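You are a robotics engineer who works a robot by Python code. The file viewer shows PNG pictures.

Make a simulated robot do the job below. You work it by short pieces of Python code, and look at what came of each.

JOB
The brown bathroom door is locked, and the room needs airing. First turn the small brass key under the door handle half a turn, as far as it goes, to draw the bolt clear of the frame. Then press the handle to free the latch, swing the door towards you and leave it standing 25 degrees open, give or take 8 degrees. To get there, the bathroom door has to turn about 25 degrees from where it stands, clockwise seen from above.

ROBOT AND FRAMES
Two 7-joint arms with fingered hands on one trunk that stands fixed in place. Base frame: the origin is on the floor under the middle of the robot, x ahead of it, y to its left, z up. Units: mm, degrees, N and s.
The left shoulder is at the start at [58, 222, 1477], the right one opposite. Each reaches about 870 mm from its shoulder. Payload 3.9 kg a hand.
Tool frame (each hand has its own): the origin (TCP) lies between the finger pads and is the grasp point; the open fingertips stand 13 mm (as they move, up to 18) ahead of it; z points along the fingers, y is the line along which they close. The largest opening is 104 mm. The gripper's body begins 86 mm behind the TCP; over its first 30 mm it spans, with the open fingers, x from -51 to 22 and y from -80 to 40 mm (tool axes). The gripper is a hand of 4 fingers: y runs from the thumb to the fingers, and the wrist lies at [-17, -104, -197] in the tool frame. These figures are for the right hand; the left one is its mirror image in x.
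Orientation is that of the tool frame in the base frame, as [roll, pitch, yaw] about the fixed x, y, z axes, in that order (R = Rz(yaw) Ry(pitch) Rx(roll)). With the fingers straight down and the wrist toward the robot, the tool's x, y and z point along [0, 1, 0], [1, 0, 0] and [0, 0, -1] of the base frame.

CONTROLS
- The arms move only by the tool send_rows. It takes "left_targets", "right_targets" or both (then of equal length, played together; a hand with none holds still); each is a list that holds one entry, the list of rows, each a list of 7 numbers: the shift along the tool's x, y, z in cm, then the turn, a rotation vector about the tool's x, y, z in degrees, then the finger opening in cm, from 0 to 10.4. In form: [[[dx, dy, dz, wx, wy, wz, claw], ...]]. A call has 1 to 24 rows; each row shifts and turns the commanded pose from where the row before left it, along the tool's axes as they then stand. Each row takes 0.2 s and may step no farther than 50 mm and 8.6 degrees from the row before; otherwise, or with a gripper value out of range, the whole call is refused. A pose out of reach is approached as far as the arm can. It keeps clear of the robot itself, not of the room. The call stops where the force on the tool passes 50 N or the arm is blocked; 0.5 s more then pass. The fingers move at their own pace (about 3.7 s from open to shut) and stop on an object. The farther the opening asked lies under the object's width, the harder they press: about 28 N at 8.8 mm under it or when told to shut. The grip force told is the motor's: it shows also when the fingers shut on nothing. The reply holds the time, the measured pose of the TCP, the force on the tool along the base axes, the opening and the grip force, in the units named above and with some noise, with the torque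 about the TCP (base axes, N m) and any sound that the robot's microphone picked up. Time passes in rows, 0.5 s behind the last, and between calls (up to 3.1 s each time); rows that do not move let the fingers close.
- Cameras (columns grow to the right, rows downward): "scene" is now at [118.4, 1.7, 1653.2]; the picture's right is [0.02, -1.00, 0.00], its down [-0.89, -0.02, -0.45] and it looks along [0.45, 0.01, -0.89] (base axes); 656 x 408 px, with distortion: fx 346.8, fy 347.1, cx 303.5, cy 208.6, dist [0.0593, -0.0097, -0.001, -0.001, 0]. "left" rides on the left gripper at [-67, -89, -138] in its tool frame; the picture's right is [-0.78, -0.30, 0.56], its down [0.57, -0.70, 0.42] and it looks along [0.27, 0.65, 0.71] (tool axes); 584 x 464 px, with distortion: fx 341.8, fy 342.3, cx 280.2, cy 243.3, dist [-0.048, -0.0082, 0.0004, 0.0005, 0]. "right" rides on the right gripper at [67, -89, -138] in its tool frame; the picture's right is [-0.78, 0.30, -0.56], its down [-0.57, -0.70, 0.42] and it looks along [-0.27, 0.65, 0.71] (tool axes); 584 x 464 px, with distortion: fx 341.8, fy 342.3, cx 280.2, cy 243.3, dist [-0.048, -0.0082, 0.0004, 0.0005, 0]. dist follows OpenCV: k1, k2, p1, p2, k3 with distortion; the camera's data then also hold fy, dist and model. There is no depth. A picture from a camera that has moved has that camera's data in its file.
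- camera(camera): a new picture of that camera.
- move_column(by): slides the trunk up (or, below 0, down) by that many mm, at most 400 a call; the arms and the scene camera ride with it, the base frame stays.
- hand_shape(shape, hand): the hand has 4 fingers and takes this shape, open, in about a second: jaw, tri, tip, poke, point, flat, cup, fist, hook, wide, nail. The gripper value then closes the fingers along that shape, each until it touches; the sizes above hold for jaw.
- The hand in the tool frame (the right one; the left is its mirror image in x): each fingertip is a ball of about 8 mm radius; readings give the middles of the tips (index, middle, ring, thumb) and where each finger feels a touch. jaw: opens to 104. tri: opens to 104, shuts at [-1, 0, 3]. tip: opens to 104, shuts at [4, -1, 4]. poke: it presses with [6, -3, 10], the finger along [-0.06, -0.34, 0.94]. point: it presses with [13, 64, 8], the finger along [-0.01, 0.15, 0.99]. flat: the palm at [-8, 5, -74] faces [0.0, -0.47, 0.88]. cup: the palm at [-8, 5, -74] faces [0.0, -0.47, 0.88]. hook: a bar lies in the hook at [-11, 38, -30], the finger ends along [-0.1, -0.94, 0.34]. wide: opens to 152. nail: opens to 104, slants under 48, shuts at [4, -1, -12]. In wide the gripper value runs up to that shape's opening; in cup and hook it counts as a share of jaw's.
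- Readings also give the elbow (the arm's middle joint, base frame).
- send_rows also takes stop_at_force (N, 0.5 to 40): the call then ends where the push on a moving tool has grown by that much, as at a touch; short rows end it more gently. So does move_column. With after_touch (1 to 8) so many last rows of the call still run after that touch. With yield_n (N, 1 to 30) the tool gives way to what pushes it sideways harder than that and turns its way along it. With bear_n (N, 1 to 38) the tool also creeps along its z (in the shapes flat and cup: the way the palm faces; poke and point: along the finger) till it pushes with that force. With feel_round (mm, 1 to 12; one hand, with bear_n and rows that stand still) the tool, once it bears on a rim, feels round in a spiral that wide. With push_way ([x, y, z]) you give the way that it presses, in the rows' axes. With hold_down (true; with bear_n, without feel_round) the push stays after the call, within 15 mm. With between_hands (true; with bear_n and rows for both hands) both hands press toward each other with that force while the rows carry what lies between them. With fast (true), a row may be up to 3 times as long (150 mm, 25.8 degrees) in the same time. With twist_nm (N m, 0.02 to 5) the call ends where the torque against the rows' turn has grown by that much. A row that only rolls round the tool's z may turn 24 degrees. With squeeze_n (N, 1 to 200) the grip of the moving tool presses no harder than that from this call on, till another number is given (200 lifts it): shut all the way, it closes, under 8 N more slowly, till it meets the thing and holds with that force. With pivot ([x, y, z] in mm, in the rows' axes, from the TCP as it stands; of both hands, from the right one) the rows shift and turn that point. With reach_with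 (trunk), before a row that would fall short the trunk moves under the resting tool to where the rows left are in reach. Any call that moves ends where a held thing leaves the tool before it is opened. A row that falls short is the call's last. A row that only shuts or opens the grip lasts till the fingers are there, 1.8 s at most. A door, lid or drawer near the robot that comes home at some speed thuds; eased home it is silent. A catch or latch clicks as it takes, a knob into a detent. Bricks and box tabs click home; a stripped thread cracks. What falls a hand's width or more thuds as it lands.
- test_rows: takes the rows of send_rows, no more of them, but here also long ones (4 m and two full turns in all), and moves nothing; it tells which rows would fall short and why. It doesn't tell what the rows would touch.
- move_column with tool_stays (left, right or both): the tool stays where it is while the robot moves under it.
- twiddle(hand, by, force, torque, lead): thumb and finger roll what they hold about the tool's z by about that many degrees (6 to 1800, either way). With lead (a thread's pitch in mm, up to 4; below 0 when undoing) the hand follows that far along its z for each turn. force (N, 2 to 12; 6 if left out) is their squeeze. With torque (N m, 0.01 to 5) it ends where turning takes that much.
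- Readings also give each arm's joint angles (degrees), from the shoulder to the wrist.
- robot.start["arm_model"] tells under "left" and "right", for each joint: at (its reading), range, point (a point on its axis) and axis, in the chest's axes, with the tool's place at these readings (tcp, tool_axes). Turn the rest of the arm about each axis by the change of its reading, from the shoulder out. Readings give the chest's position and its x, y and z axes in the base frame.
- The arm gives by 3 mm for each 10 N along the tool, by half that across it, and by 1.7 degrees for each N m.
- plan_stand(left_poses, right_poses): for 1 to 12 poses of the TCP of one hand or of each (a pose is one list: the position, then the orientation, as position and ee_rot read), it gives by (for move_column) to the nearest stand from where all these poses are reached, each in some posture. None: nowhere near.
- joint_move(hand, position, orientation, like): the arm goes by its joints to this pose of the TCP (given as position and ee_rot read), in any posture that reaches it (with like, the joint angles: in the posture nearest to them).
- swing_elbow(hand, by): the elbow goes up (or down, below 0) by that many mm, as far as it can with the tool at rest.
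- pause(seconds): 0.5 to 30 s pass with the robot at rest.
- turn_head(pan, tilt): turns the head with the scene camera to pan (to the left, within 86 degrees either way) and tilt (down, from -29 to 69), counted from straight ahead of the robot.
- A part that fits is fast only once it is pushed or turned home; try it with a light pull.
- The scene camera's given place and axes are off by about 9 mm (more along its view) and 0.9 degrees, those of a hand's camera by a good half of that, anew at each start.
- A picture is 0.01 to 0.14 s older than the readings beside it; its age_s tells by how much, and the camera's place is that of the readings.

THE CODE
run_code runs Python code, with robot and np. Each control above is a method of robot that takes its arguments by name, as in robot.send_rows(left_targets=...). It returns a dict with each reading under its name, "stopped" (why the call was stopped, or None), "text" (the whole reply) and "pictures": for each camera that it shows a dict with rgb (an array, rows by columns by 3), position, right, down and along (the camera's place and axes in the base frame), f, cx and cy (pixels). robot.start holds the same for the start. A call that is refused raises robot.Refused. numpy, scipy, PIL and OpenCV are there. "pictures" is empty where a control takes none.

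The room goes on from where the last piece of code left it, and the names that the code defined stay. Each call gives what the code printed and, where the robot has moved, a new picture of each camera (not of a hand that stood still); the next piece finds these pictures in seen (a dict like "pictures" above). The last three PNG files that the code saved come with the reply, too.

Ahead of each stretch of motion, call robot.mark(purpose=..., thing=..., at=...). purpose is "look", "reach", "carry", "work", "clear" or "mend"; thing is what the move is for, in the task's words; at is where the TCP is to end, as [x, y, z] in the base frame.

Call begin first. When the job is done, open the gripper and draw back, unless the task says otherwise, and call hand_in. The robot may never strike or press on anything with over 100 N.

Request:
begin()

```text
The code runs in /workdir/runs/start0.
t: 0.0
left_position: [346.6, 267.5, 1165.1]
left_ee_rot: [-180.0, 0.0, 90.0]
left_contact_force: [-0.2, 0.9, -0.5]
left_torque: [0.02, 0.04, -0.01]
left_grip_width: 103.7
left_finger_force: 0.1
left_shape: jaw
left_fingertips: [[-11.6, 58.9, 3.4], [11.2, 59.5, 4.7], [34.3, 60.4, 0.2], [-0.5, -60.4, 1.2]]
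left_joint angles: [-37.2, 54.1, 18.1, 143.7, -137.6, 64.9, -153.8]
left_elbow: [-54.9, 453.7, 1340.5]
right_position: [500.8, -138.5, 1131.4]
right_ee_rot: [179.9, 0.0, 90.0]
right_contact_force: [-0.1, 0.0, -0.7]
right_torque: [0.01, 0.0, -0.01]
right_grip_width: 103.6
right_finger_force: 0.0
right_shape: jaw
right_fingertips: [[12.2, 58.4, 3.2], [-11.2, 60.0, 3.6], [-35.4, 59.1, 0.3], [-0.2, -60.0, 1.1]]
right_joint angles: [0.7, 12.9, -27.4, 121.6, -6.6, -83.9, 30.3]
right_elbow: [97.8, -273.7, 1187.7]
trunk travel left (down, up): [-926.0, 14.0]
chest position: [-1.2, 0.3, 1472.9]
chest axes: [[1.0, 0.0, -0.0001], [0.0, 1.0, -0.0001], [0.0001, 0.0001, 1.0]]
head pan, tilt: [1.3, 63.4]
at 0 s; pictures: scene, right, left
```

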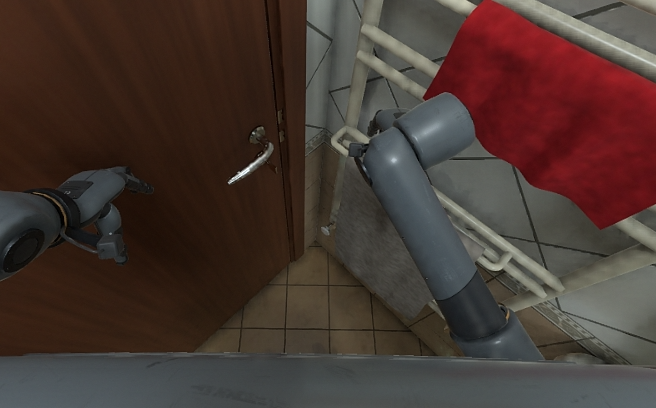

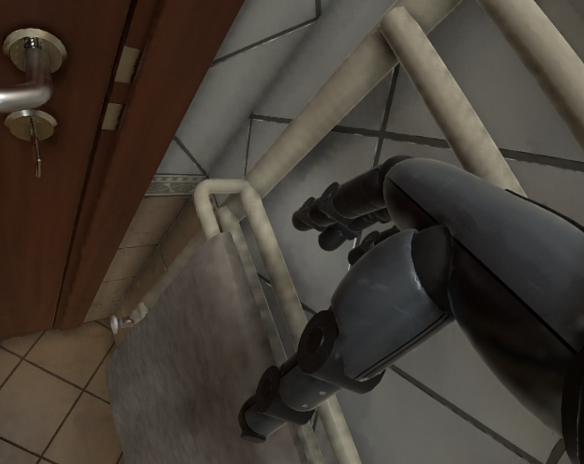

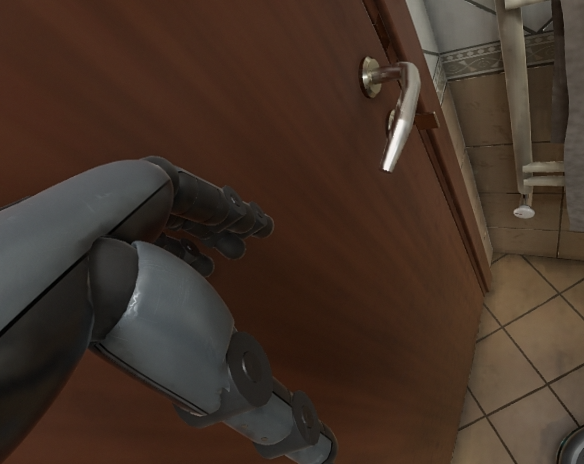

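```python
import cv2, json
from PIL import Image
S=robot.start
print(S.keys())
for k,p in S['pictures'].items():
    print(k,{a:(np.round(b,4).tolist() if not isinstance(b,str) else b) for a,b in p.items() if a!='rgb'})
print(json.dumps(S['arm_model'],default=lambda o:np.array(o).tolist()))
def crop(p,box,s,name):
    im=Image.fromarray(np.array(p['rgb']).astype(np.uint8)).crop(box)
    im=im.resize((im.width*s,im.height*s),Image.BICUBIC); im.save(name)
P0=S['pictures']
crop(P0['scene'],(200,90,340,220),7,'a.png')
crop(P0['right'],(0,10,160,200),5,'b.png')
crop(P0['left'],(330,30,480,190),6,'c.png')
```

```text
dict_keys(['stopped', 'text', 't', 'left_position', 'left_ee_rot', 'left_contact_force', 'left_torque', 'left_grip_width', 'left_finger_force', 'left_shape', 'left_fingertips', 'left_joint angles', 'left_elbow', 'right_position', 'right_ee_rot', 'right_contact_force', 'right_torque', 'right_grip_width', 'right_finger_force', 'right_shape', 'right_fingertips', 'right_joint angles', 'right_elbow', 'trunk travel left (down, up)', 'chest position', 'chest axes', 'head pan, tilt', 'pictures', 'arm_model'])
scene {'position': [118.4, 1.7, 1653.2], 'right': [0.0233, -0.9997, 0.0001], 'down': [-0.8942, -0.0209, -0.4471], 'along': [0.447, 0.0103, -0.8945], 'f': 346.8, 'cx': 303.5, 'cy': 208.6, 'fy': 347.1, 'dist': [0.0593, -0.0097, -0.001, -0.001, 0.0], 'model': 'radial', 'age_s': 0.032}
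right {'position': [411.2, -71.0, 1269.1], 'right': [0.2966, -0.7758, 0.5569], 'down': [-0.7013, -0.5727, -0.4244], 'along': [0.6482, -0.2647, -0.714], 'f': 341.8, 'cx': 280.2, 'cy': 243.3, 'fy': 342.3, 'dist': [-0.048, -0.0082, 0.0004, 0.0005, 0.0], 'model': 'radial', 'age_s': 0.051}
left {'position': [258.2, 198.9, 1302.3], 'right': [-0.2962, -0.7752, -0.558], 'down': [-0.7009, 0.5733, -0.4243], 'along': [0.6489, 0.2655, -0.713], 'f': 341.8, 'cx': 280.2, 'cy': 243.3, 'fy': 342.3, 'dist': [-0.048, -0.0082, 0.0004, 0.0005, 0.0], 'model': 'radial', 'age_s': 0.024}
{"left": {"at": [-37.2, 54.08, 18.1, 143.75, -137.6, 64.89, -153.83], "range": [[-66.0, 170.0], [-23.0, 147.0], [-147.0, 147.0], [2.0, 144.0], [-164.0, 164.0], [-115.0, 115.0], [-172.0, 172.0]], "point": [[69.9, 153.4, 0.1], [57.4, 221.7, 4.1], [15.5, 287.8, -33.3], [-56.5, 452.8, -130.5], [54.5, 431.4, -129.7], [242.5, 283.6, -111.2], [275.6, 283.6, -155.1]], "axis": [[0.0, -0.9553, -0.2956], [0.7965, 0.1787, -0.5776], [0.4835, -0.7618, 0.4311], [-0.0975, -0.5363, -0.8384], [-0.9043, 0.3995, -0.1504], [0.3522, 0.8974, 0.2659], [-0.6021, -0.0003, 0.7984]], "slides": [false, false, false, false, false, false, false], "tcp": [347.0, 266.8, -307.7], "tool_axes": [[0.0001, 1.0, 0.0004], [1.0, -0.0001, 0.0003], [0.0003, 0.0004, -1.0]]}, "right": {"at": [0.73, 12.94, -27.37, 121.6, -6.58, -83.92, 30.31], "range": [[-66.0, 170.0], [-23.0, 147.0], [-147.0, 147.0], [2.0, 144.0], [-164.0, 164.0], [-115.0, 115.0], [-172.0, 172.0]], "point": [[69.9, -153.7, 0.1], [70.1, -223.2, 0.1], [71.2, -242.6, -84.5], [100.3, -274.4, -284.5], [196.2, -218.3, -263.5], [394.6, -155.2, -144.6], [427.7, -155.2, -188.6]], "axis": [[0.0, -0.9554, 0.2954], [-0.9999, -0.0038, -0.0123], [0.0128, -0.2238, -0.9746], [0.4605, -0.8638, 0.2044], [0.7493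, 0.5018, 0.4322], [0.403, -0.8634, 0.3037], [0.6019, 0.0001, -0.7985]], "slides": [false, false, false, false, false, false, false], "tcp": [499.1, -138.4, -341.2], "tool_axes": [[0.0, 1.0, 0.0001], [1.0, 0.0, 0.0002], [0.0002, 0.0001, -1.0]]}}
at 0 s; pictures: a.png, b.png, c.png
```

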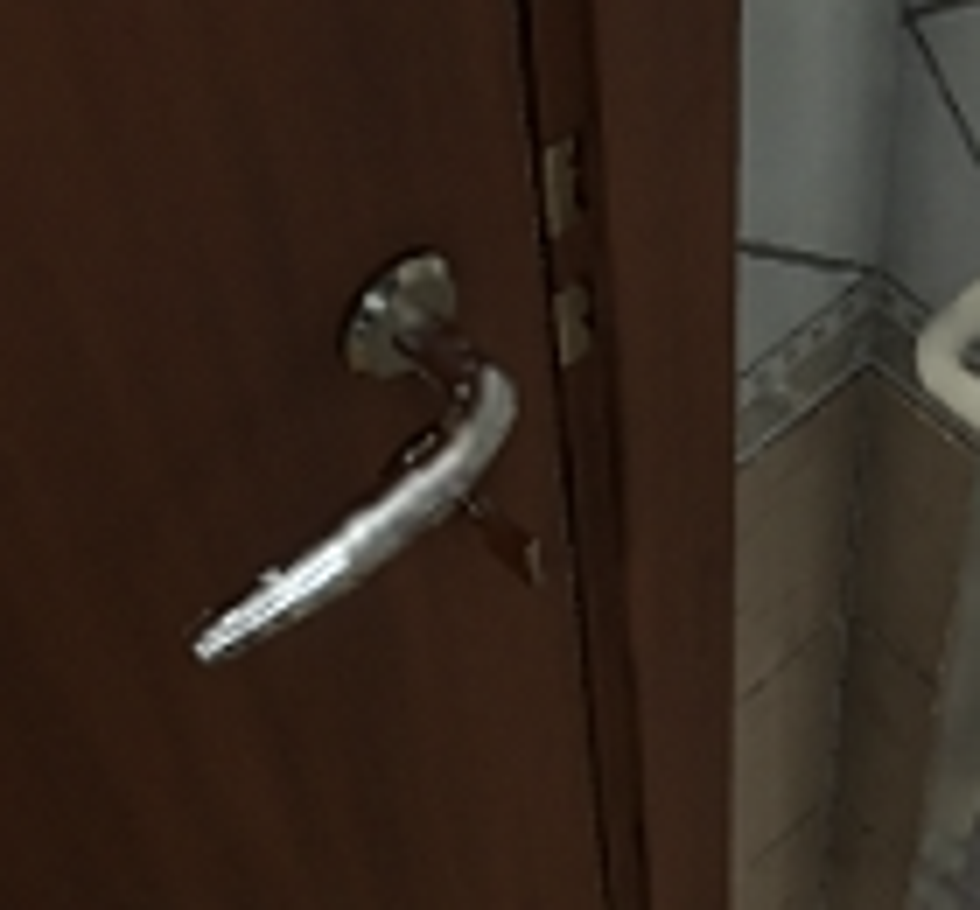

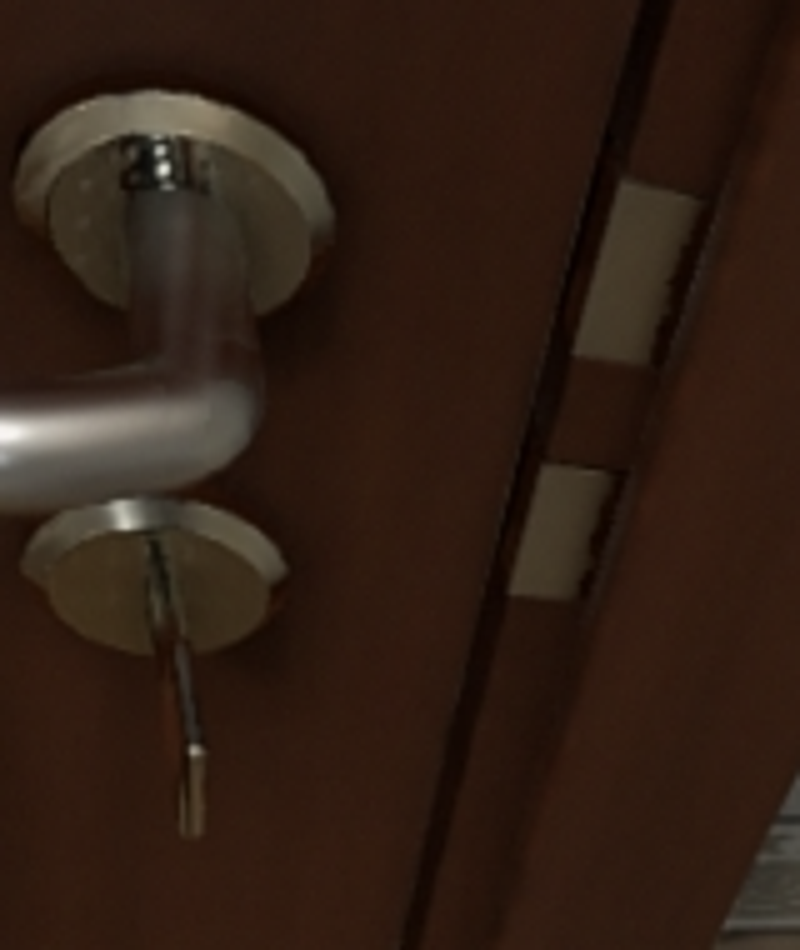

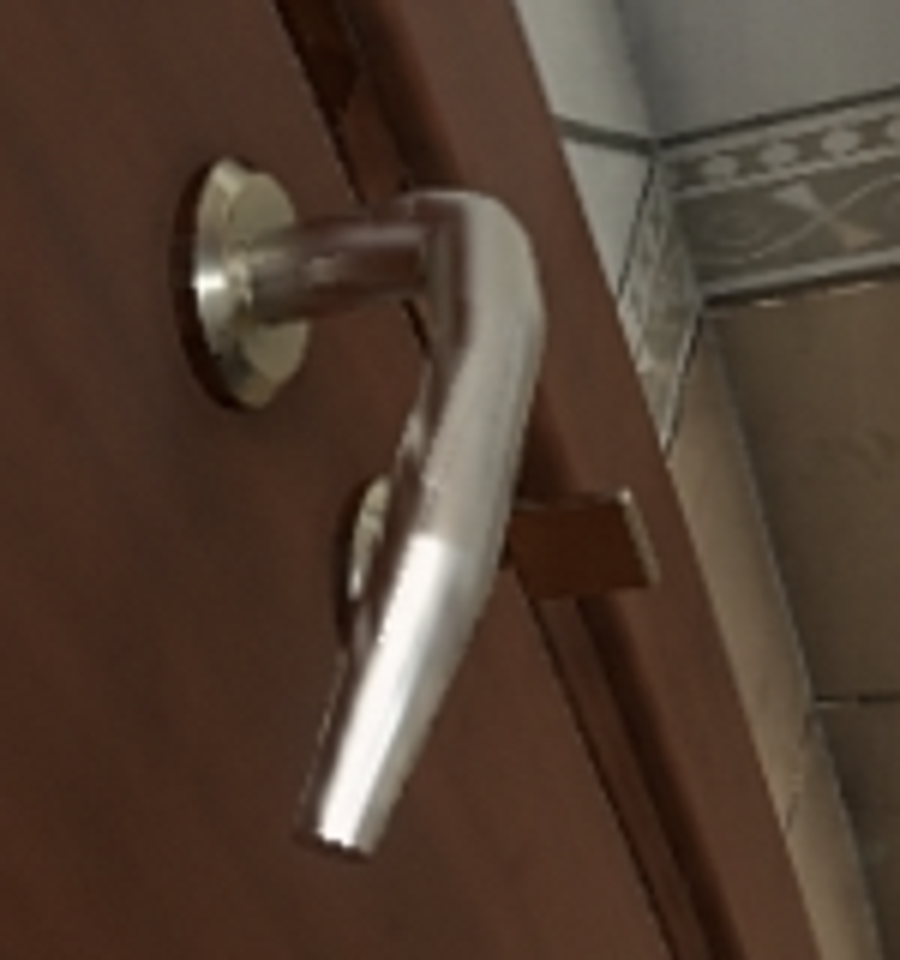

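```python
from scipy.spatial.transform import Rotation as Rot
np.set_printoptions(precision=2,suppress=True,linewidth=150)
def Kof(p): return np.array([[p['f'],0,p['cx']],[0,p.get('fy',p['f']),p['cy']],[0,0,1.]])
def Rof(p): return np.array([p['right'],p['down'],p['along']],float).T
def ray(p,uv):
    n=cv2.undistortPoints(np.array([[uv]],float),Kof(p),np.array(p['dist'],float))[0,0]
    d=Rof(p)@np.array([n[0],n[1],1]); return np.array(p['position'],float),d/np.linalg.norm(d)
def proj(p,X):
    X=np.atleast_2d(np.array(X,float)); c=(X-np.array(p['position']))@Rof(p)
    return cv2.projectPoints(c,np.zeros(3),np.zeros(3),Kof(p),np.array(p['dist'],float))[0][:,0]
def tri(obs):
    A=np.zeros((3,3));b=np.zeros(3)
    for p,uv in obs:
        o,d=ray(p,uv);M=np.eye(3)-np.outer(d,d);A+=M;b+=M@o
    X=np.linalg.solve(A,b)
    return X,[np.round(proj(p,X)[0]-uv,1).tolist() for p,uv in obs]
def onz(p,uv,z=0):
    o,d=ray(p,uv);return o+d*(z-o[2])/d[2]
sc=lambda u,v:(P0['scene'],(200+u/7-.5,90+v/7-.5))
rc=lambda u,v:(P0['right'],(u/5-.5,10+v/5-.5))
lc=lambda u,v:(P0['left'],(330+u/6-.5,30+v/6-.5))
F={'keytop':[sc(533,540),rc(195,748),lc(622,495)],'keybot':[sc(537,583),rc(192,835),lc(652,585)],
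'tip':[sc(203,655),lc(335,848)],'rose':[sc(402,318),rc(180,228),lc(262,285)]}
for k,o in F.items():
    print(k,tri(o))
    if len(o)==3: print('   hands',tri(o[1:]))
for uv in [(195,350),(240,308),(289,263),(304,255)]: print(uv,onz(P0['scene'],uv))
for uv in [(456,455),(470,375),(484,296)]: print(uv,onz(P0['left'],uv))
for uv in [(2,338),(52,329),(82,323)]: print(uv,onz(P0['right'],uv))
crop(P0['scene'],(0,0,656,408),2,'a.png')
crop(P0['right'],(0,0,584,464),2,'b.png')
crop(P0['left'],(0,0,584,464),2,'c.png')
```

```text
keytop (array([588.05,  70.32, 960.53]), [[3.7, -4.8], [-11.8, 2.2], [-0.2, 4.4]])
   hands (array([596.63,  65.55, 959.3 ]), [[-0.3, 1.0], [-0.7, -0.4]])
keybot (array([589.27,  70.54, 931.16]), [[3.8, -4.6], [-11.1, 2.1], [-0.5, 4.4]])
   hands (array([597.54,  65.51, 929.88]), [[-0.3, 1.0], [-0.7, -0.4]])
tip (array([ 481.5 ,  165.34, 1044.72]), [[-1.3, -2.1], [4.9, 1.8]])
rose (array([ 622.86,  108.13, 1033.57]), [[4.3, -5.1], [-14.3, -0.8], [0.6, 4.9]])
   hands (array([ 633.25,  103.56, 1032.  ]), [[0.1, -0.2], [0.1, 0.1]])
(195, 350) [242.26 478.76   0.  ]
(240, 308) [422.94 302.82   0.  ]
(289, 263) [642.98  85.25   0.  ]
(304, 255) [685.92  12.18   0.  ]
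(456, 455) [300.12 422.04   0.  ]
(470, 375) [480.38 253.86   0.  ]
(484, 296) [675.99  64.09   0.  ]
(2, 338) [597.36 152.58   0.  ]
(52, 329) [688.54  56.62   0.  ]
(82, 323) [750.    -5.63   0.  ]
at 0 s; pictures: a.png, b.png, c.png
```

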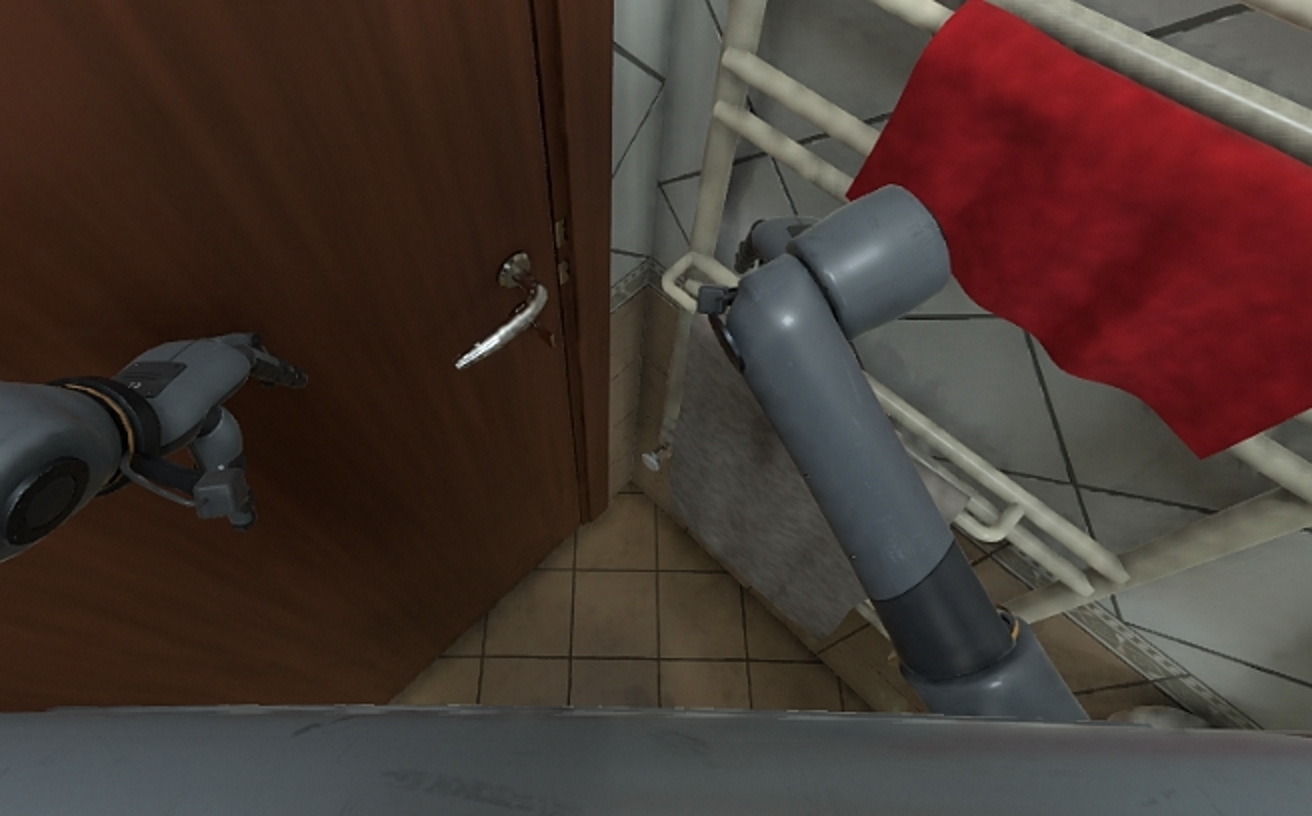

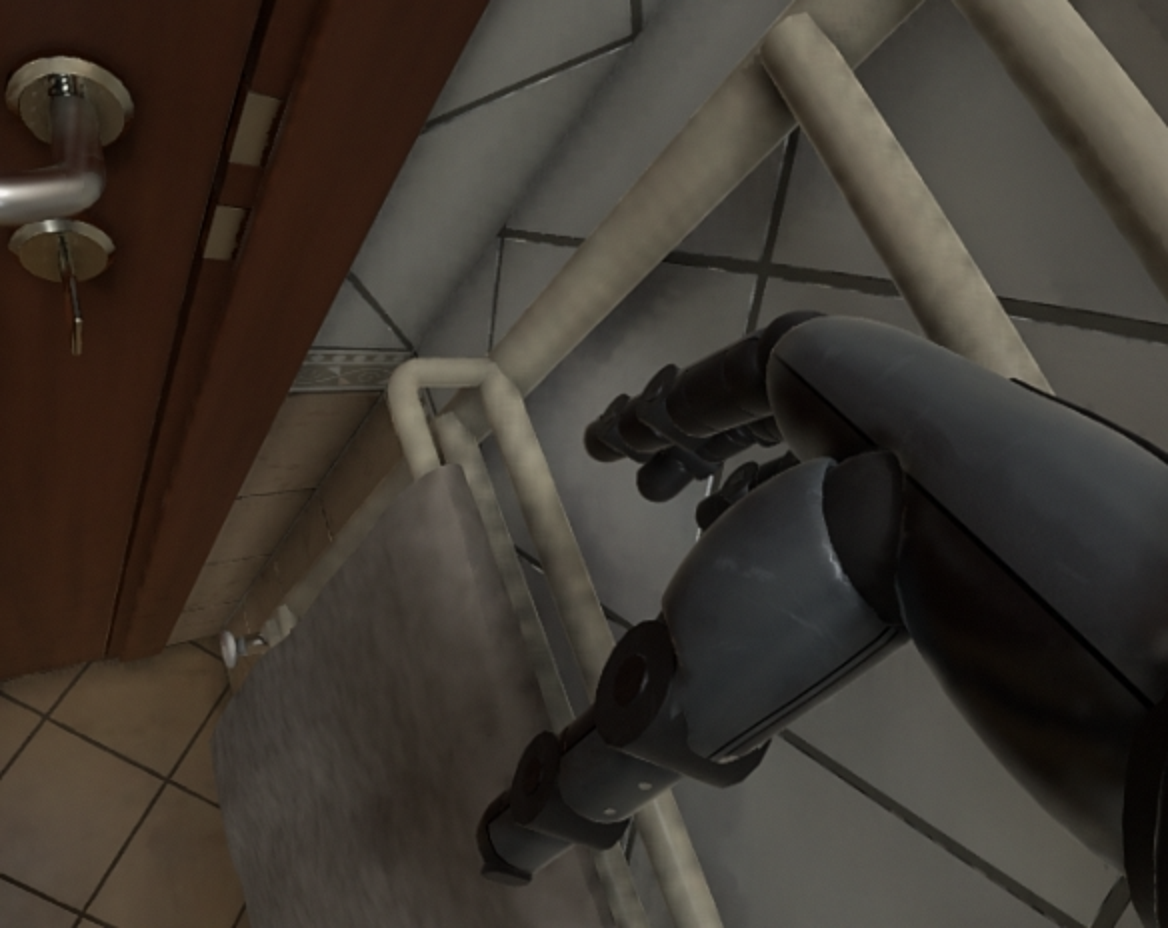

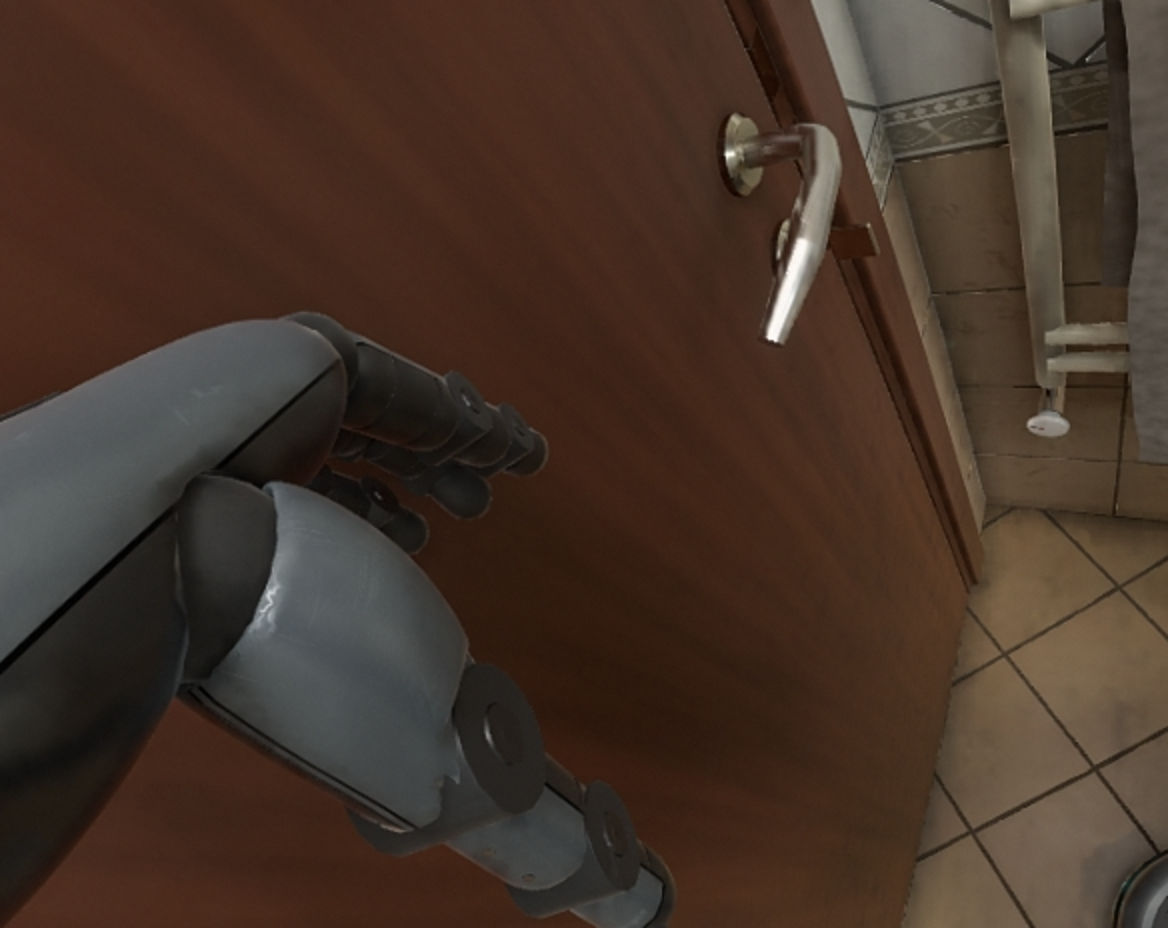

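```python
robot.mark(purpose="look",thing="bathroom door hinge",at=S['right_position'])
r=robot.turn_head(pan=60,tilt=45)
print(r['text'])
P1=robot.camera(camera='scene')['pictures']['scene']
print({a:b for a,b in P1.items() if a!='rgb'})
crop(P1,(0,0,656,408),2,'a.png')
```

```text
t: 1.7
left_position: [346.6, 267.5, 1165.1]
left_ee_rot: [-180.0, 0.0, 90.0]
left_contact_force: [-1.0, 0.1, -0.9]
left_torque: [0.06, 0.02, 0.01]
left_grip_width: 103.7
left_finger_force: 0.0
left_shape: jaw
left_fingertips: [[-11.6, 58.9, 3.4], [11.2, 59.5, 4.7], [34.3, 60.4, 0.2], [-0.5, -60.4, 1.2]]
left_joint angles: [-37.2, 54.1, 18.1, 143.7, -137.6, 64.9, -153.8]
left_elbow: [-54.9, 453.7, 1340.5]
right_position: [500.8, -138.5, 1131.4]
right_ee_rot: [179.9, 0.0, 90.0]
right_contact_force: [-0.2, 1.2, 0.4]
right_torque: [0.01, -0.06, 0.01]
right_grip_width: 103.6
right_finger_force: 0.0
right_shape: jaw
right_fingertips: [[12.2, 58.4, 3.2], [-11.2, 60.0, 3.6], [-35.4, 59.1, 0.3], [-0.2, -60.0, 1.1]]
right_joint angles: [0.7, 12.9, -27.4, 121.6, -6.6, -83.9, 30.3]
right_elbow: [97.8, -273.7, 1187.7]
trunk travel left (down, up): [-926.0, 14.0]
chest position: [-1.2, 0.3, 1472.9]
chest axes: [[1.0, 0.0, -0.0001], [0.0, 1.0, -0.0001], [0.0001, 0.0001, 1.0]]
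head pan, tilt: [60.1, 45.0]
{'position': array([  95.2,   78.5, 1679. ]), 'right': array([ 0.87, -0.5 ,  0.  ]), 'down': array([-0.35, -0.61, -0.71]), 'along': array([ 0.35,  0.61, -0.71]), 'f': 346.8, 'cx': 303.5, 'cy': 208.6, 'fy': 347.1, 'dist': array([ 0.06, -0.01, -0.  , -0.  ,  0.  ]), 'model': 'radial', 'age_s': 0.049}
at 2 s; pictures: scene, a.png
```

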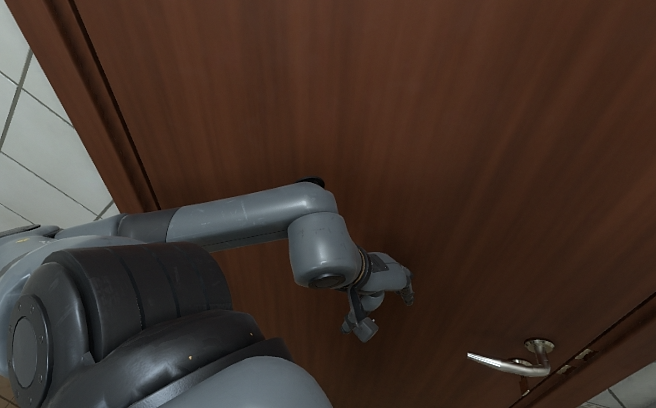

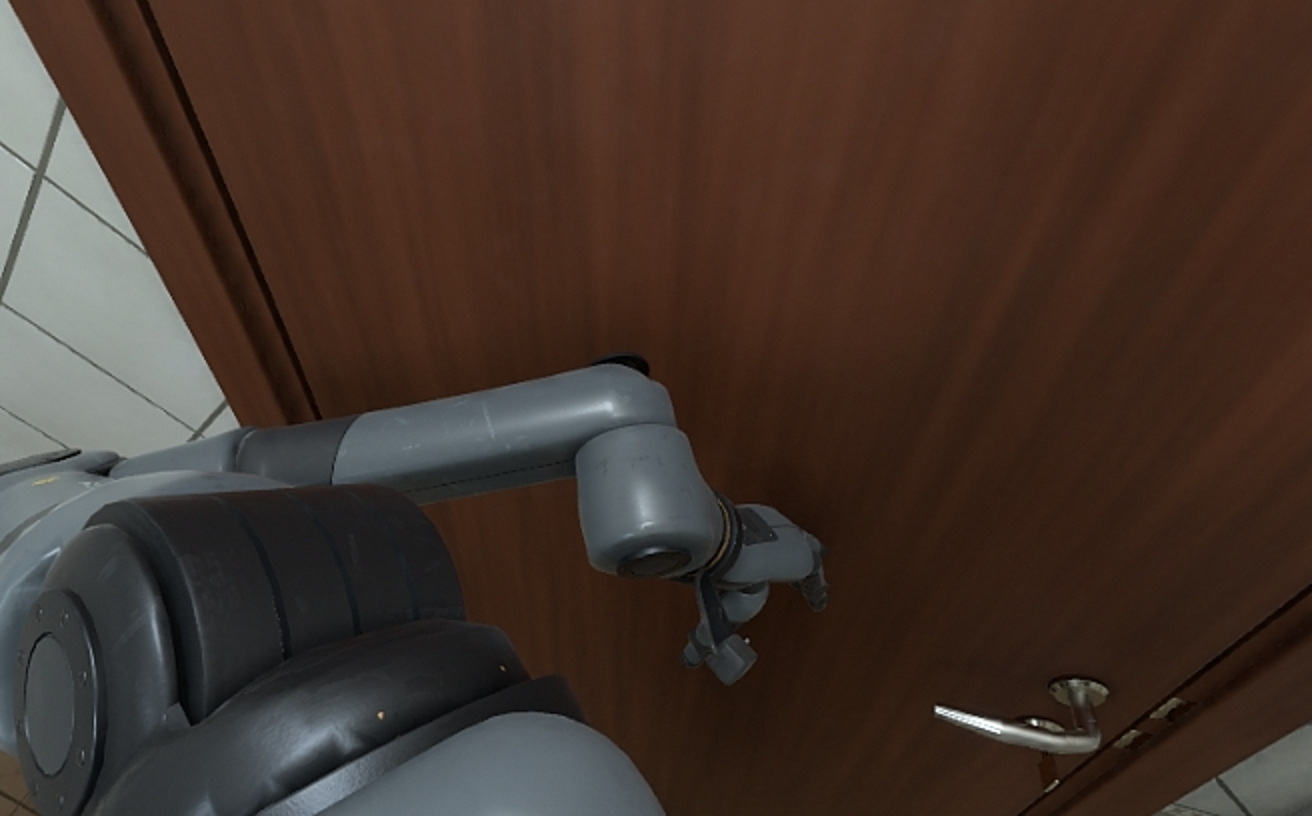

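```python
from scipy.optimize import least_squares
def Rm(e): return Rot.from_euler('xyz',e,degrees=True).as_matrix()
def corr(p,c):
    q=dict(p);R=Rof(p);R2=R@Rot.from_rotvec(np.radians(c[3:])).as_matrix()
    q['position']=np.array(p['position'])+R@c[:3];q['right'],q['down'],q['along']=R2.T;return q
h=lambda u,v:(u/2-.5,v/2-.5)
s0,r0,l0=P0['scene'],P0['right'],P0['left']
for p,nm in((s0,'scene'),(r0,'right'),(l0,'left'),(P1,'scene')): p['nm']=nm
OB={k:list(v) for k,v in F.items()}
OB['tip'].append((P1,h(936,710)));OB['keytop'].append((P1,h(1058,782)));OB['keybot'].append((P1,h(1043,793)));OB['rose'].append((P1,h(1080,693)))
OB['A']=[(s0,h(575,570)),(r0,h(47,716)),(l0,h(1004,655))]
OB['B']=[(s0,h(659,571)),(r0,h(167,779)),(l0,h(1119,587))]
OB['C']=[(s0,h(571,658)),(l0,h(974,831))]
OB['D']=[(s0,h(661,659)),(l0,h(1120,765))]
OB['valve']=[(s0,h(651,461)),(r0,h(229,649)),(l0,h(1048,424))]
OB['corner_top']=[sc(872,270),(r0,h(416,353)),lc(657,152)]
OB['corner_bot']=[sc(866,365),lc(700,316)]
OB['railc']=[(s0,h(669,281)),(r0,h(404,378))]
OB['railc2']=[(s0,h(693,259)),(r0,h(490,374))]
OB['tile']=[(s0,h(661,184)),(r0,h(501,232))]
OB['tile2']=[(s0,h(663,81)),(r0,h(636,36))]
OB['bar']=[(s0,h(730,55)),(r0,h(780,30))]
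names=list(OB);X0=np.array([tri(OB[k])[0] for k in names])
ci={'scene':0,'right':1,'left':2}
def tipw(r,hand,i): return np.array(r[hand+'_position'])+Rm(r[hand+'_ee_rot'])@np.array(r[hand+'_fingertips'][i])
for hand,p in(('right',r0),('left',l0),('left',s0),('left',P1)):
    print(hand,p['nm'],[((proj(p,tipw(S,hand,i))[0]+.5)*2).round().tolist() for i in range(4)])
def res(x):
    C=x[:18].reshape(3,6);X=x[18:].reshape(-1,3);o=[]
    for k,Xi in zip(names,X):
        for p,uv in OB[k]: o+=list((proj(corr(p,C[ci[p['nm']]]),Xi)[0]-uv)/(2 if k in('railc','railc2','bar') else .7))
        if k in 'ABCD': o.append(Xi[2]/1.)
    o+=list(C[0]/[5,5,8,.55,.55,.55])+list(C[1]/[3,3,4,.3,.3,.3])+list(C[2]/[3,3,4,.3,.3,.3])
    return np.array(o)
sol=least_squares(res,np.r_[np.zeros(18),X0.ravel()])
CC=sol.x[:18].reshape(3,6);print(CC,sol.cost)
XX=dict(zip(names,sol.x[18:].reshape(-1,3)))
for k in names: print(k,XX[k])
cp=lambda p:corr(p,CC[ci[p['nm']]])
pts=[onz(cp(s0),h(*uv),5) for uv in[(390,700),(480,617),(577,527)]]+[onz(cp(l0),h(*uv),5) for uv in[(903,925),(940,750),(968,592)]]+[onz(cp(r0),h(*uv),5) for uv in[(2,680),(104,658)]]
pts=np.array(pts);print(pts)
u=np.linalg.svd(pts[:,:2]-pts[:,:2].mean(0))[2][0];print(np.degrees(np.arctan2(u[1],u[0])))
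```

```text
right right [[589.0, 447.0], [645.0, 488.0], [706.0, 528.0], [482.0, 868.0]]
left left [[531.0, 452.0], [479.0, 495.0], [416.0, 528.0], [642.0, 877.0]]
left scene [[303.0, 366.0], [276.0, 365.0], [244.0, 361.0], [250.0, 504.0]]
left scene [[824.0, 595.0], [806.0, 575.0], [789.0, 552.0], [699.0, 650.0]]
[[ 30.11  -3.21  -9.93   0.11  -1.3    1.57]
 [  0.89   5.   -11.91  -0.97  -0.38  -0.54]
 [ 11.82  -2.38  10.82  -1.46   1.42  -2.91]] 1259.454265444087
keytop [580.3   63.7  962.69]
keybot [579.61  63.25 935.09]
tip [ 503.33  156.52 1012.78]
rose [ 620.18  103.47 1029.65]
A [541.09  58.38   0.8 ]
B [ 545.5  -142.65    1.13]
C [340.88 187.05  -0.94]
D [338.68 -31.81  -1.03]
valve [617.11 -84.06 512.45]
corner_top [800.64 -63.3  846.51]
corner_bot [779.98 -53.84 804.22]
railc [ 583.64  -70.81 1062.45]
railc2 [ 595.72  -96.34 1081.8 ]
tile [ 766.61  -65.21 1015.83]
tile2 [ 780.34  -61.02 1148.07]
bar [ 747.62 -110.57 1202.4 ]
[[254.33 509.88   5.  ]
 [431.72 327.65   5.  ]
 [648.53 106.93   5.  ]
 [258.94 378.97   5.  ]
 [456.1  199.04   5.  ]
 [656.98  19.94   5.  ]
 [555.84 143.93   5.  ]
 [652.55  49.77   5.  ]]
-45.85264282995142
at 2 s; pictures: none, as the robot has not moved
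```

```python
for k in 'ABCD': print(k,[onz(p,uv) for p,uv in OB[k]])
for k in names: print(k,tri(OB[k]))
```

```text
A [array([536.39,  90.24,   0.  ]), array([579.29,  70.71,   0.  ]), array([560.81,  83.36,   0.  ])]
B [array([ 538.65, -110.98,    0.  ]), array([ 581.  , -127.16,    0.  ]), array([ 562.14, -119.63,    0.  ])]
C [array([337.27,  90.03,   0.  ]), array([359.87, 279.07,   0.  ])]
D [array([ 339.83, -113.28,    0.  ]), array([348.87,  50.43,   0.  ])]
keytop (array([586.1 ,  70.35, 960.19]), [[3.6, -4.1], [-13.5, 3.6], [0.8, 5.3], [2.2, -1.7]])
keybot (array([586.77,  70.6 , 930.58]), [[3.7, -3.6], [-13.1, 4.0], [0.7, 5.6], [2.9, -2.2]])
tip (array([ 483.15,  163.86, 1042.76]), [[-0.3, -2.2], [6.0, 1.1], [-1.6, -1.5]])
rose (array([ 621.22,  108.5 , 1033.4 ]), [[4.1, -4.4], [-16.3, -0.1], [1.0, 5.8], [2.3, -0.7]])
A (array([ 582.5 ,   84.43, -114.62]), [[2.5, -3.3], [-2.9, 3.2], [-1.9, 2.8]])
B (array([ 577.79, -128.91,  -82.51]), [[2.4, -3.5], [-3.2, 3.8], [-2.2, 2.6]])
C (array([335.42, 177.23, 126.77]), [[-22.2, -4.3], [35.1, -10.9]])
D (array([  475.63,  -150.23, -1292.48]), [[-6.6, 4.8], [3.9, -10.3]])
valve (array([652.64, -79.42, 439.79]), [[3.0, -4.0], [-5.5, 3.4], [-1.2, 2.6]])
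corner_top (array([780.29, -52.03, 872.79]), [[3.6, -4.3], [-10.1, 0.5], [1.7, 0.3]])
corner_bot (array([752.79, -39.04, 833.65]), [[-0.8, -1.6], [2.7, 1.0]])
railc (array([ 601.39,  -61.63, 1043.82]), [[3.6, -3.8], [-13.4, 2.7]])
railc2 (array([ 542.33,  -77.21, 1141.68]), [[5.3, -0.7], [-16.6, -9.1]])
tile (array([ 735.09,  -55.07, 1044.07]), [[3.7, -1.5], [-8.3, -2.6]])
tile2 (array([ 762.83,  -50.45, 1155.86]), [[4.6, -1.1], [-9.5, -5.3]])
bar (array([ 729.11, -101.84, 1207.56]), [[0.8, -0.0], [-1.5, -1.2]])
at 2 s; pictures: none, as the robot has not moved
```

```python
OB['C']=[(s0,h(571,658)),(l0,h(1092,774))]
OB['D']=[(s0,h(482,657)),(l0,h(974,831))]
OB.pop('railc2');OB.pop('bar')
names=list(OB);X0=np.array([tri(OB[k])[0] for k in names])
sol=least_squares(res,np.r_[np.zeros(18),X0.ravel()],loss='soft_l1')
CC=sol.x[:18].reshape(3,6);print(CC,sol.cost)
XX=dict(zip(names,sol.x[18:].reshape(-1,3)))
for k in names: print(k,XX[k],[np.round(proj(cp(p),XX[k])[0]-uv,1).tolist() for p,uv in OB[k]])
pts=[onz(cp(s0),h(*uv),5) for uv in[(390,700),(480,617),(577,527)]]+[onz(cp(l0),h(*uv),5) for uv in[(903,925),(940,750),(968,592)]]+[onz(cp(r0),h(*uv),5) for uv in[(2,680),(104,658)]]
pts=np.array(pts);print(pts)
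u=np.linalg.svd(pts[:,:2]-pts[:,:2].mean(0))[2][0];print(np.degrees(np.arctan2(u[1],u[0])))
crop(l0,(430,230,584,464),4,'a.png')
crop(s0,(300,80,580,360),4,'b.png')
```

```text
[[  4.62  -2.07  -6.26   0.74   0.27   0.45]
 [ -0.57   0.06 -10.17  -0.23  -0.54  -0.07]
 [  0.08   1.75   1.44   0.03   0.01  -0.12]] 13.548541174155295
keytop [586.44  70.16 967.28] [[-0.2, 0.1], [0.0, 0.1], [-0.0, -0.1], [0.1, -0.1]]
keybot [586.85  70.19 938.62] [[0.1, 0.4], [-0.1, 0.0], [0.1, 0.2], [1.2, -0.4]]
tip [ 512.09  165.13 1014.67] [[-0.1, -0.7], [0.2, 0.1], [-0.2, 0.1]]
rose [ 623.18  107.78 1038.42] [[0.4, 0.0], [0.1, -0.1], [-0.3, -0.0], [-0.4, 0.7]]
A [561.51  81.77  -0.05] [[-0.0, -0.1], [-0.3, -0.1], [0.3, -0.2]]
B [ 562.9  -119.33    0.01] [[-0.4, -0.3], [0.3, 0.4], [-0.1, 0.1]]
C [357.52  87.51  -0.02] [[-1.0, 0.5], [0.2, -0.6]]
D [360.18 279.51   0.03] [[1.2, -0.0], [-0.4, 0.3]]
valve [645.14 -77.1  464.41] [[-0.0, 0.0], [0.0, -0.1], [0.1, 0.1]]
corner_top [798.29 -56.64 860.28] [[0.8, -0.4], [-0.4, -0.0], [0.0, 0.0]]
corner_bot [797.5  -54.98 796.93] [[-0.1, -0.1], [0.1, 0.0]]
railc [ 606.46  -64.25 1045.79] [[0.1, -0.2], [-0.1, 0.0]]
tile [ 781.42  -57.56 1014.33] [[-1.3, 0.3], [0.4, 0.1]]
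tile2 [ 792.22  -54.02 1149.88] [[0.2, -0.0], [-0.1, -0.0]]
[[269.4  475.52   5.  ]
 [447.24 297.86   5.  ]
 [666.93  80.34   5.  ]
 [289.43 443.89   5.  ]
 [481.96 253.36   5.  ]
 [677.28  64.52   5.  ]
 [573.38 162.73   5.  ]
 [670.64  68.49   5.  ]]
-44.84163879125793
at 2 s; pictures: a.png, b.png
```

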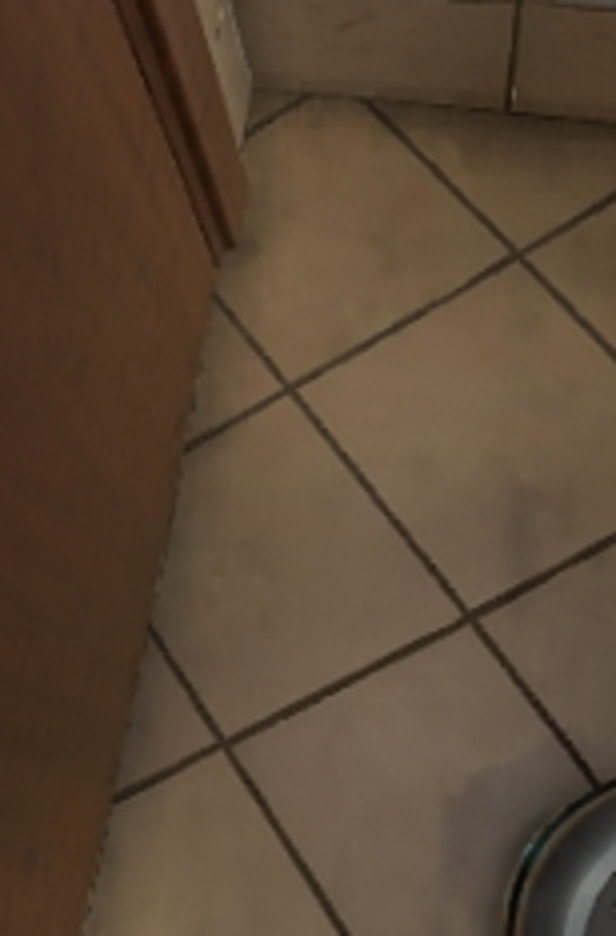

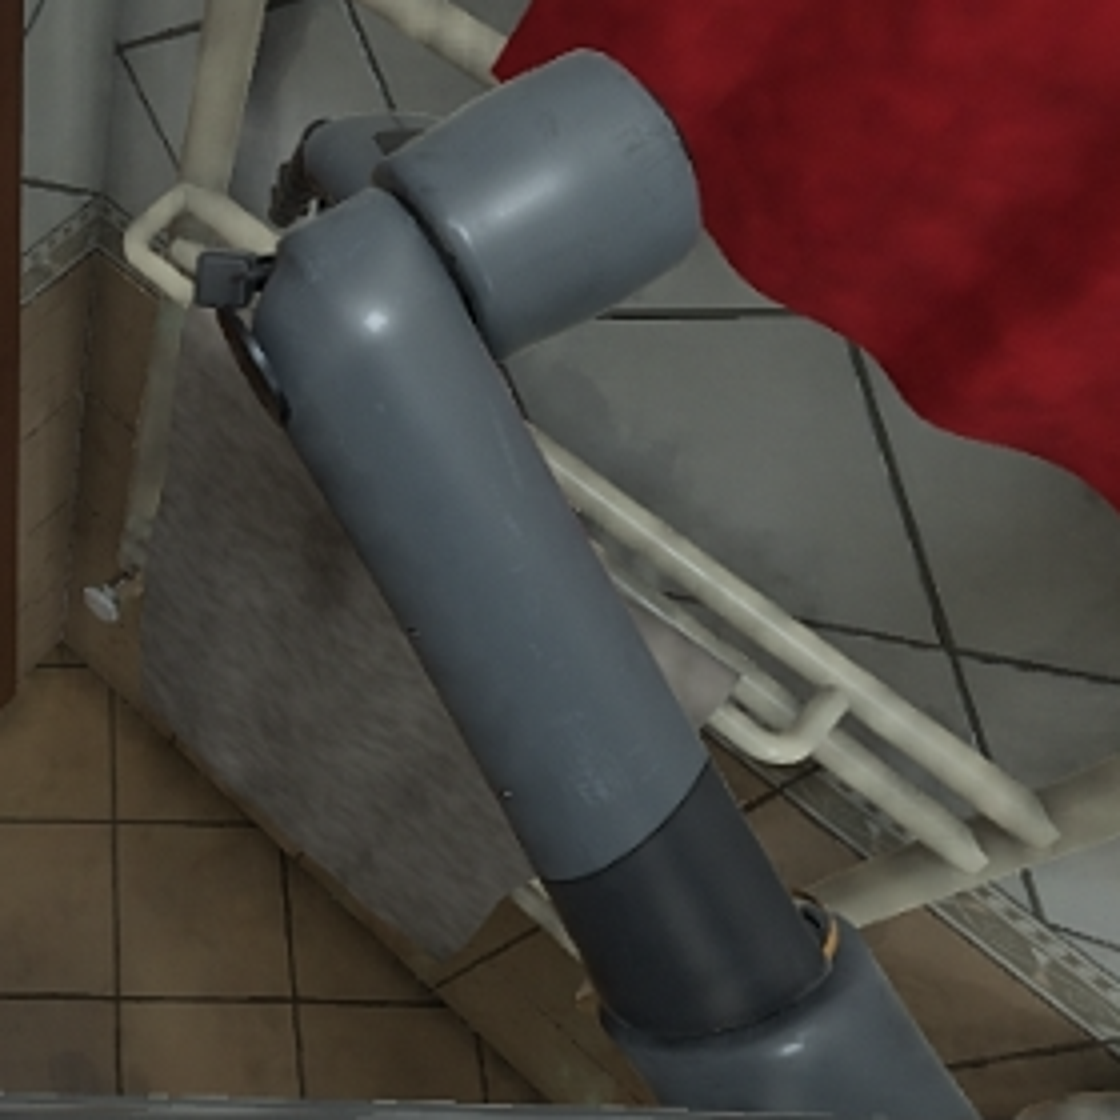

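```python
dv=np.array([1,-1,0])/2**.5; nv=np.array([1,1,0])/2**.5; up=np.array([0,0,1.])
D=np.array([dv,nv,up])  # a,n,z
toD=lambda X:np.array(X)@D.T
frD=lambda A:np.array(A,float)@D
def onpl(p,uv,nn,c):
    o,d=ray(p,uv);return o+d*(c-o@nn)/(d@nn)
for k in names: print(k,toD(XX[k]))
for uv in[(152,5),(235,215),(320,415)]: print('hinge',toD(onpl(cp(P1),h(*uv),nv,524)))
for uv in[(533,5),(553,210),(578,520)]: print('edge',toD(onpl(cp(s0),h(*uv),nv,524)))
s4=lambda u,v:(300+u/4-.5,80+v/4-.5)
print('rail end',toD(onz(cp(s0),s4(780,750),1046)),toD(onz(cp(s0),s4(835,700),1046)),toD(onz(cp(s0),s4(190,200),1046)),toD(onz(cp(s0),s4(1045,835),1046)))
for uv in[(140,690),(450,960),(185,315),(720,700)]: print('towel',toD(onpl(cp(s0),s4(*uv),dv,465)))
for uv in[(845,195),(1200,458),(972,2)]: print('red',toD(onpl(cp(s0),h(*uv),dv,465)),toD(onpl(cp(s0),h(*uv),dv,510)))
for z in(50,150,250): print('base',onz(cp(l0),(557,455),z),onz(cp(l0),(582,425),z))
AM=S['arm_model']
def fk(hand,q,chest):
    m=AM[hand];T=np.eye(4);pts=[];axs=[]
    for i in range(7):
        p=np.array(m['point'][i]);a=np.array(m['axis'][i]);a=a/np.linalg.norm(a)
        pts.append(T[:3,:3]@p+T[:3,3]+chest);axs.append(T[:3,:3]@a)
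        R=Rot.from_rotvec(a*np.radians(q[i]-m['at'][i])).as_matrix()
        Ti=np.eye(4);Ti[:3,:3]=R;Ti[:3,3]=p-R@p;T=T@Ti
    return T[:3,:3]@np.array(m['tcp'])+T[:3,3]+chest,T[:3,:3]@np.array(m['tool_axes']).T,np.array(pts),np.array(axs)
ch0=np.array(S['chest position'])
for hd in('left','right'):
    p,R,pts,axs=fk(hd,S[hd+'_joint angles'],ch0);print(hd,p,toD(pts))
    p,R,pts,axs=fk(hd,[0]*7,ch0);print(hd,p,R,pts,axs)
```

```text
keytop [365.06 464.28 967.28]
keybot [365.34 464.6  938.62]
tip [ 245.34  478.87 1014.67]
rose [ 364.44  516.87 1038.42]
A [339.22 454.87  -0.05]
B [482.41 313.65   0.01]
C [190.92 314.68  -0.02]
D [ 57.04 452.33   0.03]
valve [510.7  401.67 464.41]
corner_top [604.53 524.43 860.28]
corner_bot [602.8  525.04 796.93]
railc [ 474.27  383.4  1045.79]
tile [ 593.25  511.85 1014.33]
tile2 [ 598.38  521.98 1149.88]
hinge [-373.63  524.   1559.33]
hinge [-378.82  524.   1422.3 ]
hinge [-377.39  524.   1213.39]
edge [ 431.84  524.   1303.74]
edge [ 431.6   524.   1078.49]
edge [416.98 524.    62.42]
rail end [ 471.05  -17.69 1046.  ] [ 509.66  -21.88 1046.  ] [ 515.69  382.93 1046.  ] [ 518.37 -115.4  1046.  ]
towel [465.   311.8  489.19]
towel [465.   -16.99 526.83]
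towel [ 465.    337.71 1031.41]
towel [ 465.     15.05 1057.92]
red [ 465.    228.82 1287.99] [ 510.    246.33 1243.94]
red [ 465.    -41.42 1264.33] [ 510.    -55.93 1217.48]
red [ 465.    205.94 1433.53] [ 510.    220.74 1406.73]
base [197.56 174.92  50.  ] [232.5  77.6  50. ]
base [202.38 176.95 150.  ] [234.53  87.41 150.  ]
base [207.2  178.97 250.  ] [236.56  97.22 250.  ]
left [ 345.82  267.44 1164.98] [[ -60.1   157.26 1473.  ]
 [-117.24  196.72 1477.  ]
 [-193.61  213.85 1439.62]
 [-361.21  279.66 1342.47]
 [-267.62  343.07 1343.2 ]
 [ -30.17  371.62 1361.55]
 [  -6.82  395.03 1317.63]]
left [ 33.76 268.04 623.12] [[ 0.   0.8 -0.6]
 [ 1.   0.   0. ]
 [ 0.  -0.6 -0.8]] [[  68.7   153.7  1473.  ]
 [  68.64  223.25 1472.96]
 [  68.68  223.28 1386.22]
 [  98.42  223.29 1183.81]
 [  68.61  223.33 1074.76]
 [  68.63  284.86  842.93]
 [  68.63  284.88  787.95]] [[ 0.   -0.96 -0.3 ]
 [ 1.   -0.   -0.  ]
 [ 0.   -0.    1.  ]
 [ 0.   -1.   -0.  ]
 [ 0.   -0.    1.  ]
 [ 0.   -1.   -0.  ]
 [-0.   -0.    1.  ]]
right [ 497.73 -137.74 1131.56] [[ 157.05  -59.89 1473.  ]
 [ 206.33 -108.9  1473.  ]
 [ 220.75 -121.83 1388.39]
 [ 263.63 -123.72 1188.35]
 [ 291.75  -16.23 1209.33]
 [ 387.45  168.7  1328.16]
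 [ 410.83  192.13 1284.16]]
right [  33.93 -267.51  623.1 ] [[ 0.   0.8 -0.6]
 [ 1.   0.   0. ]
 [ 0.  -0.6 -0.8]] [[  68.7  -153.4  1473.  ]
 [  68.64 -222.9  1473.  ]
 [  68.64 -222.86 1386.2 ]
 [  98.53 -222.83 1183.8 ]
 [  68.76 -222.81 1074.72]
 [  68.82 -284.35  843.  ]
 [  68.77 -284.32  787.94]] [[ 0.   -0.96  0.3 ]
 [-1.   -0.   -0.  ]
 [ 0.    0.   -1.  ]
 [-0.   -1.   -0.  ]
 [-0.    0.   -1.  ]
 [-0.   -1.   -0.  ]
 [ 0.    0.   -1.  ]]
at 2 s; pictures: none, as the robot has not moved
```

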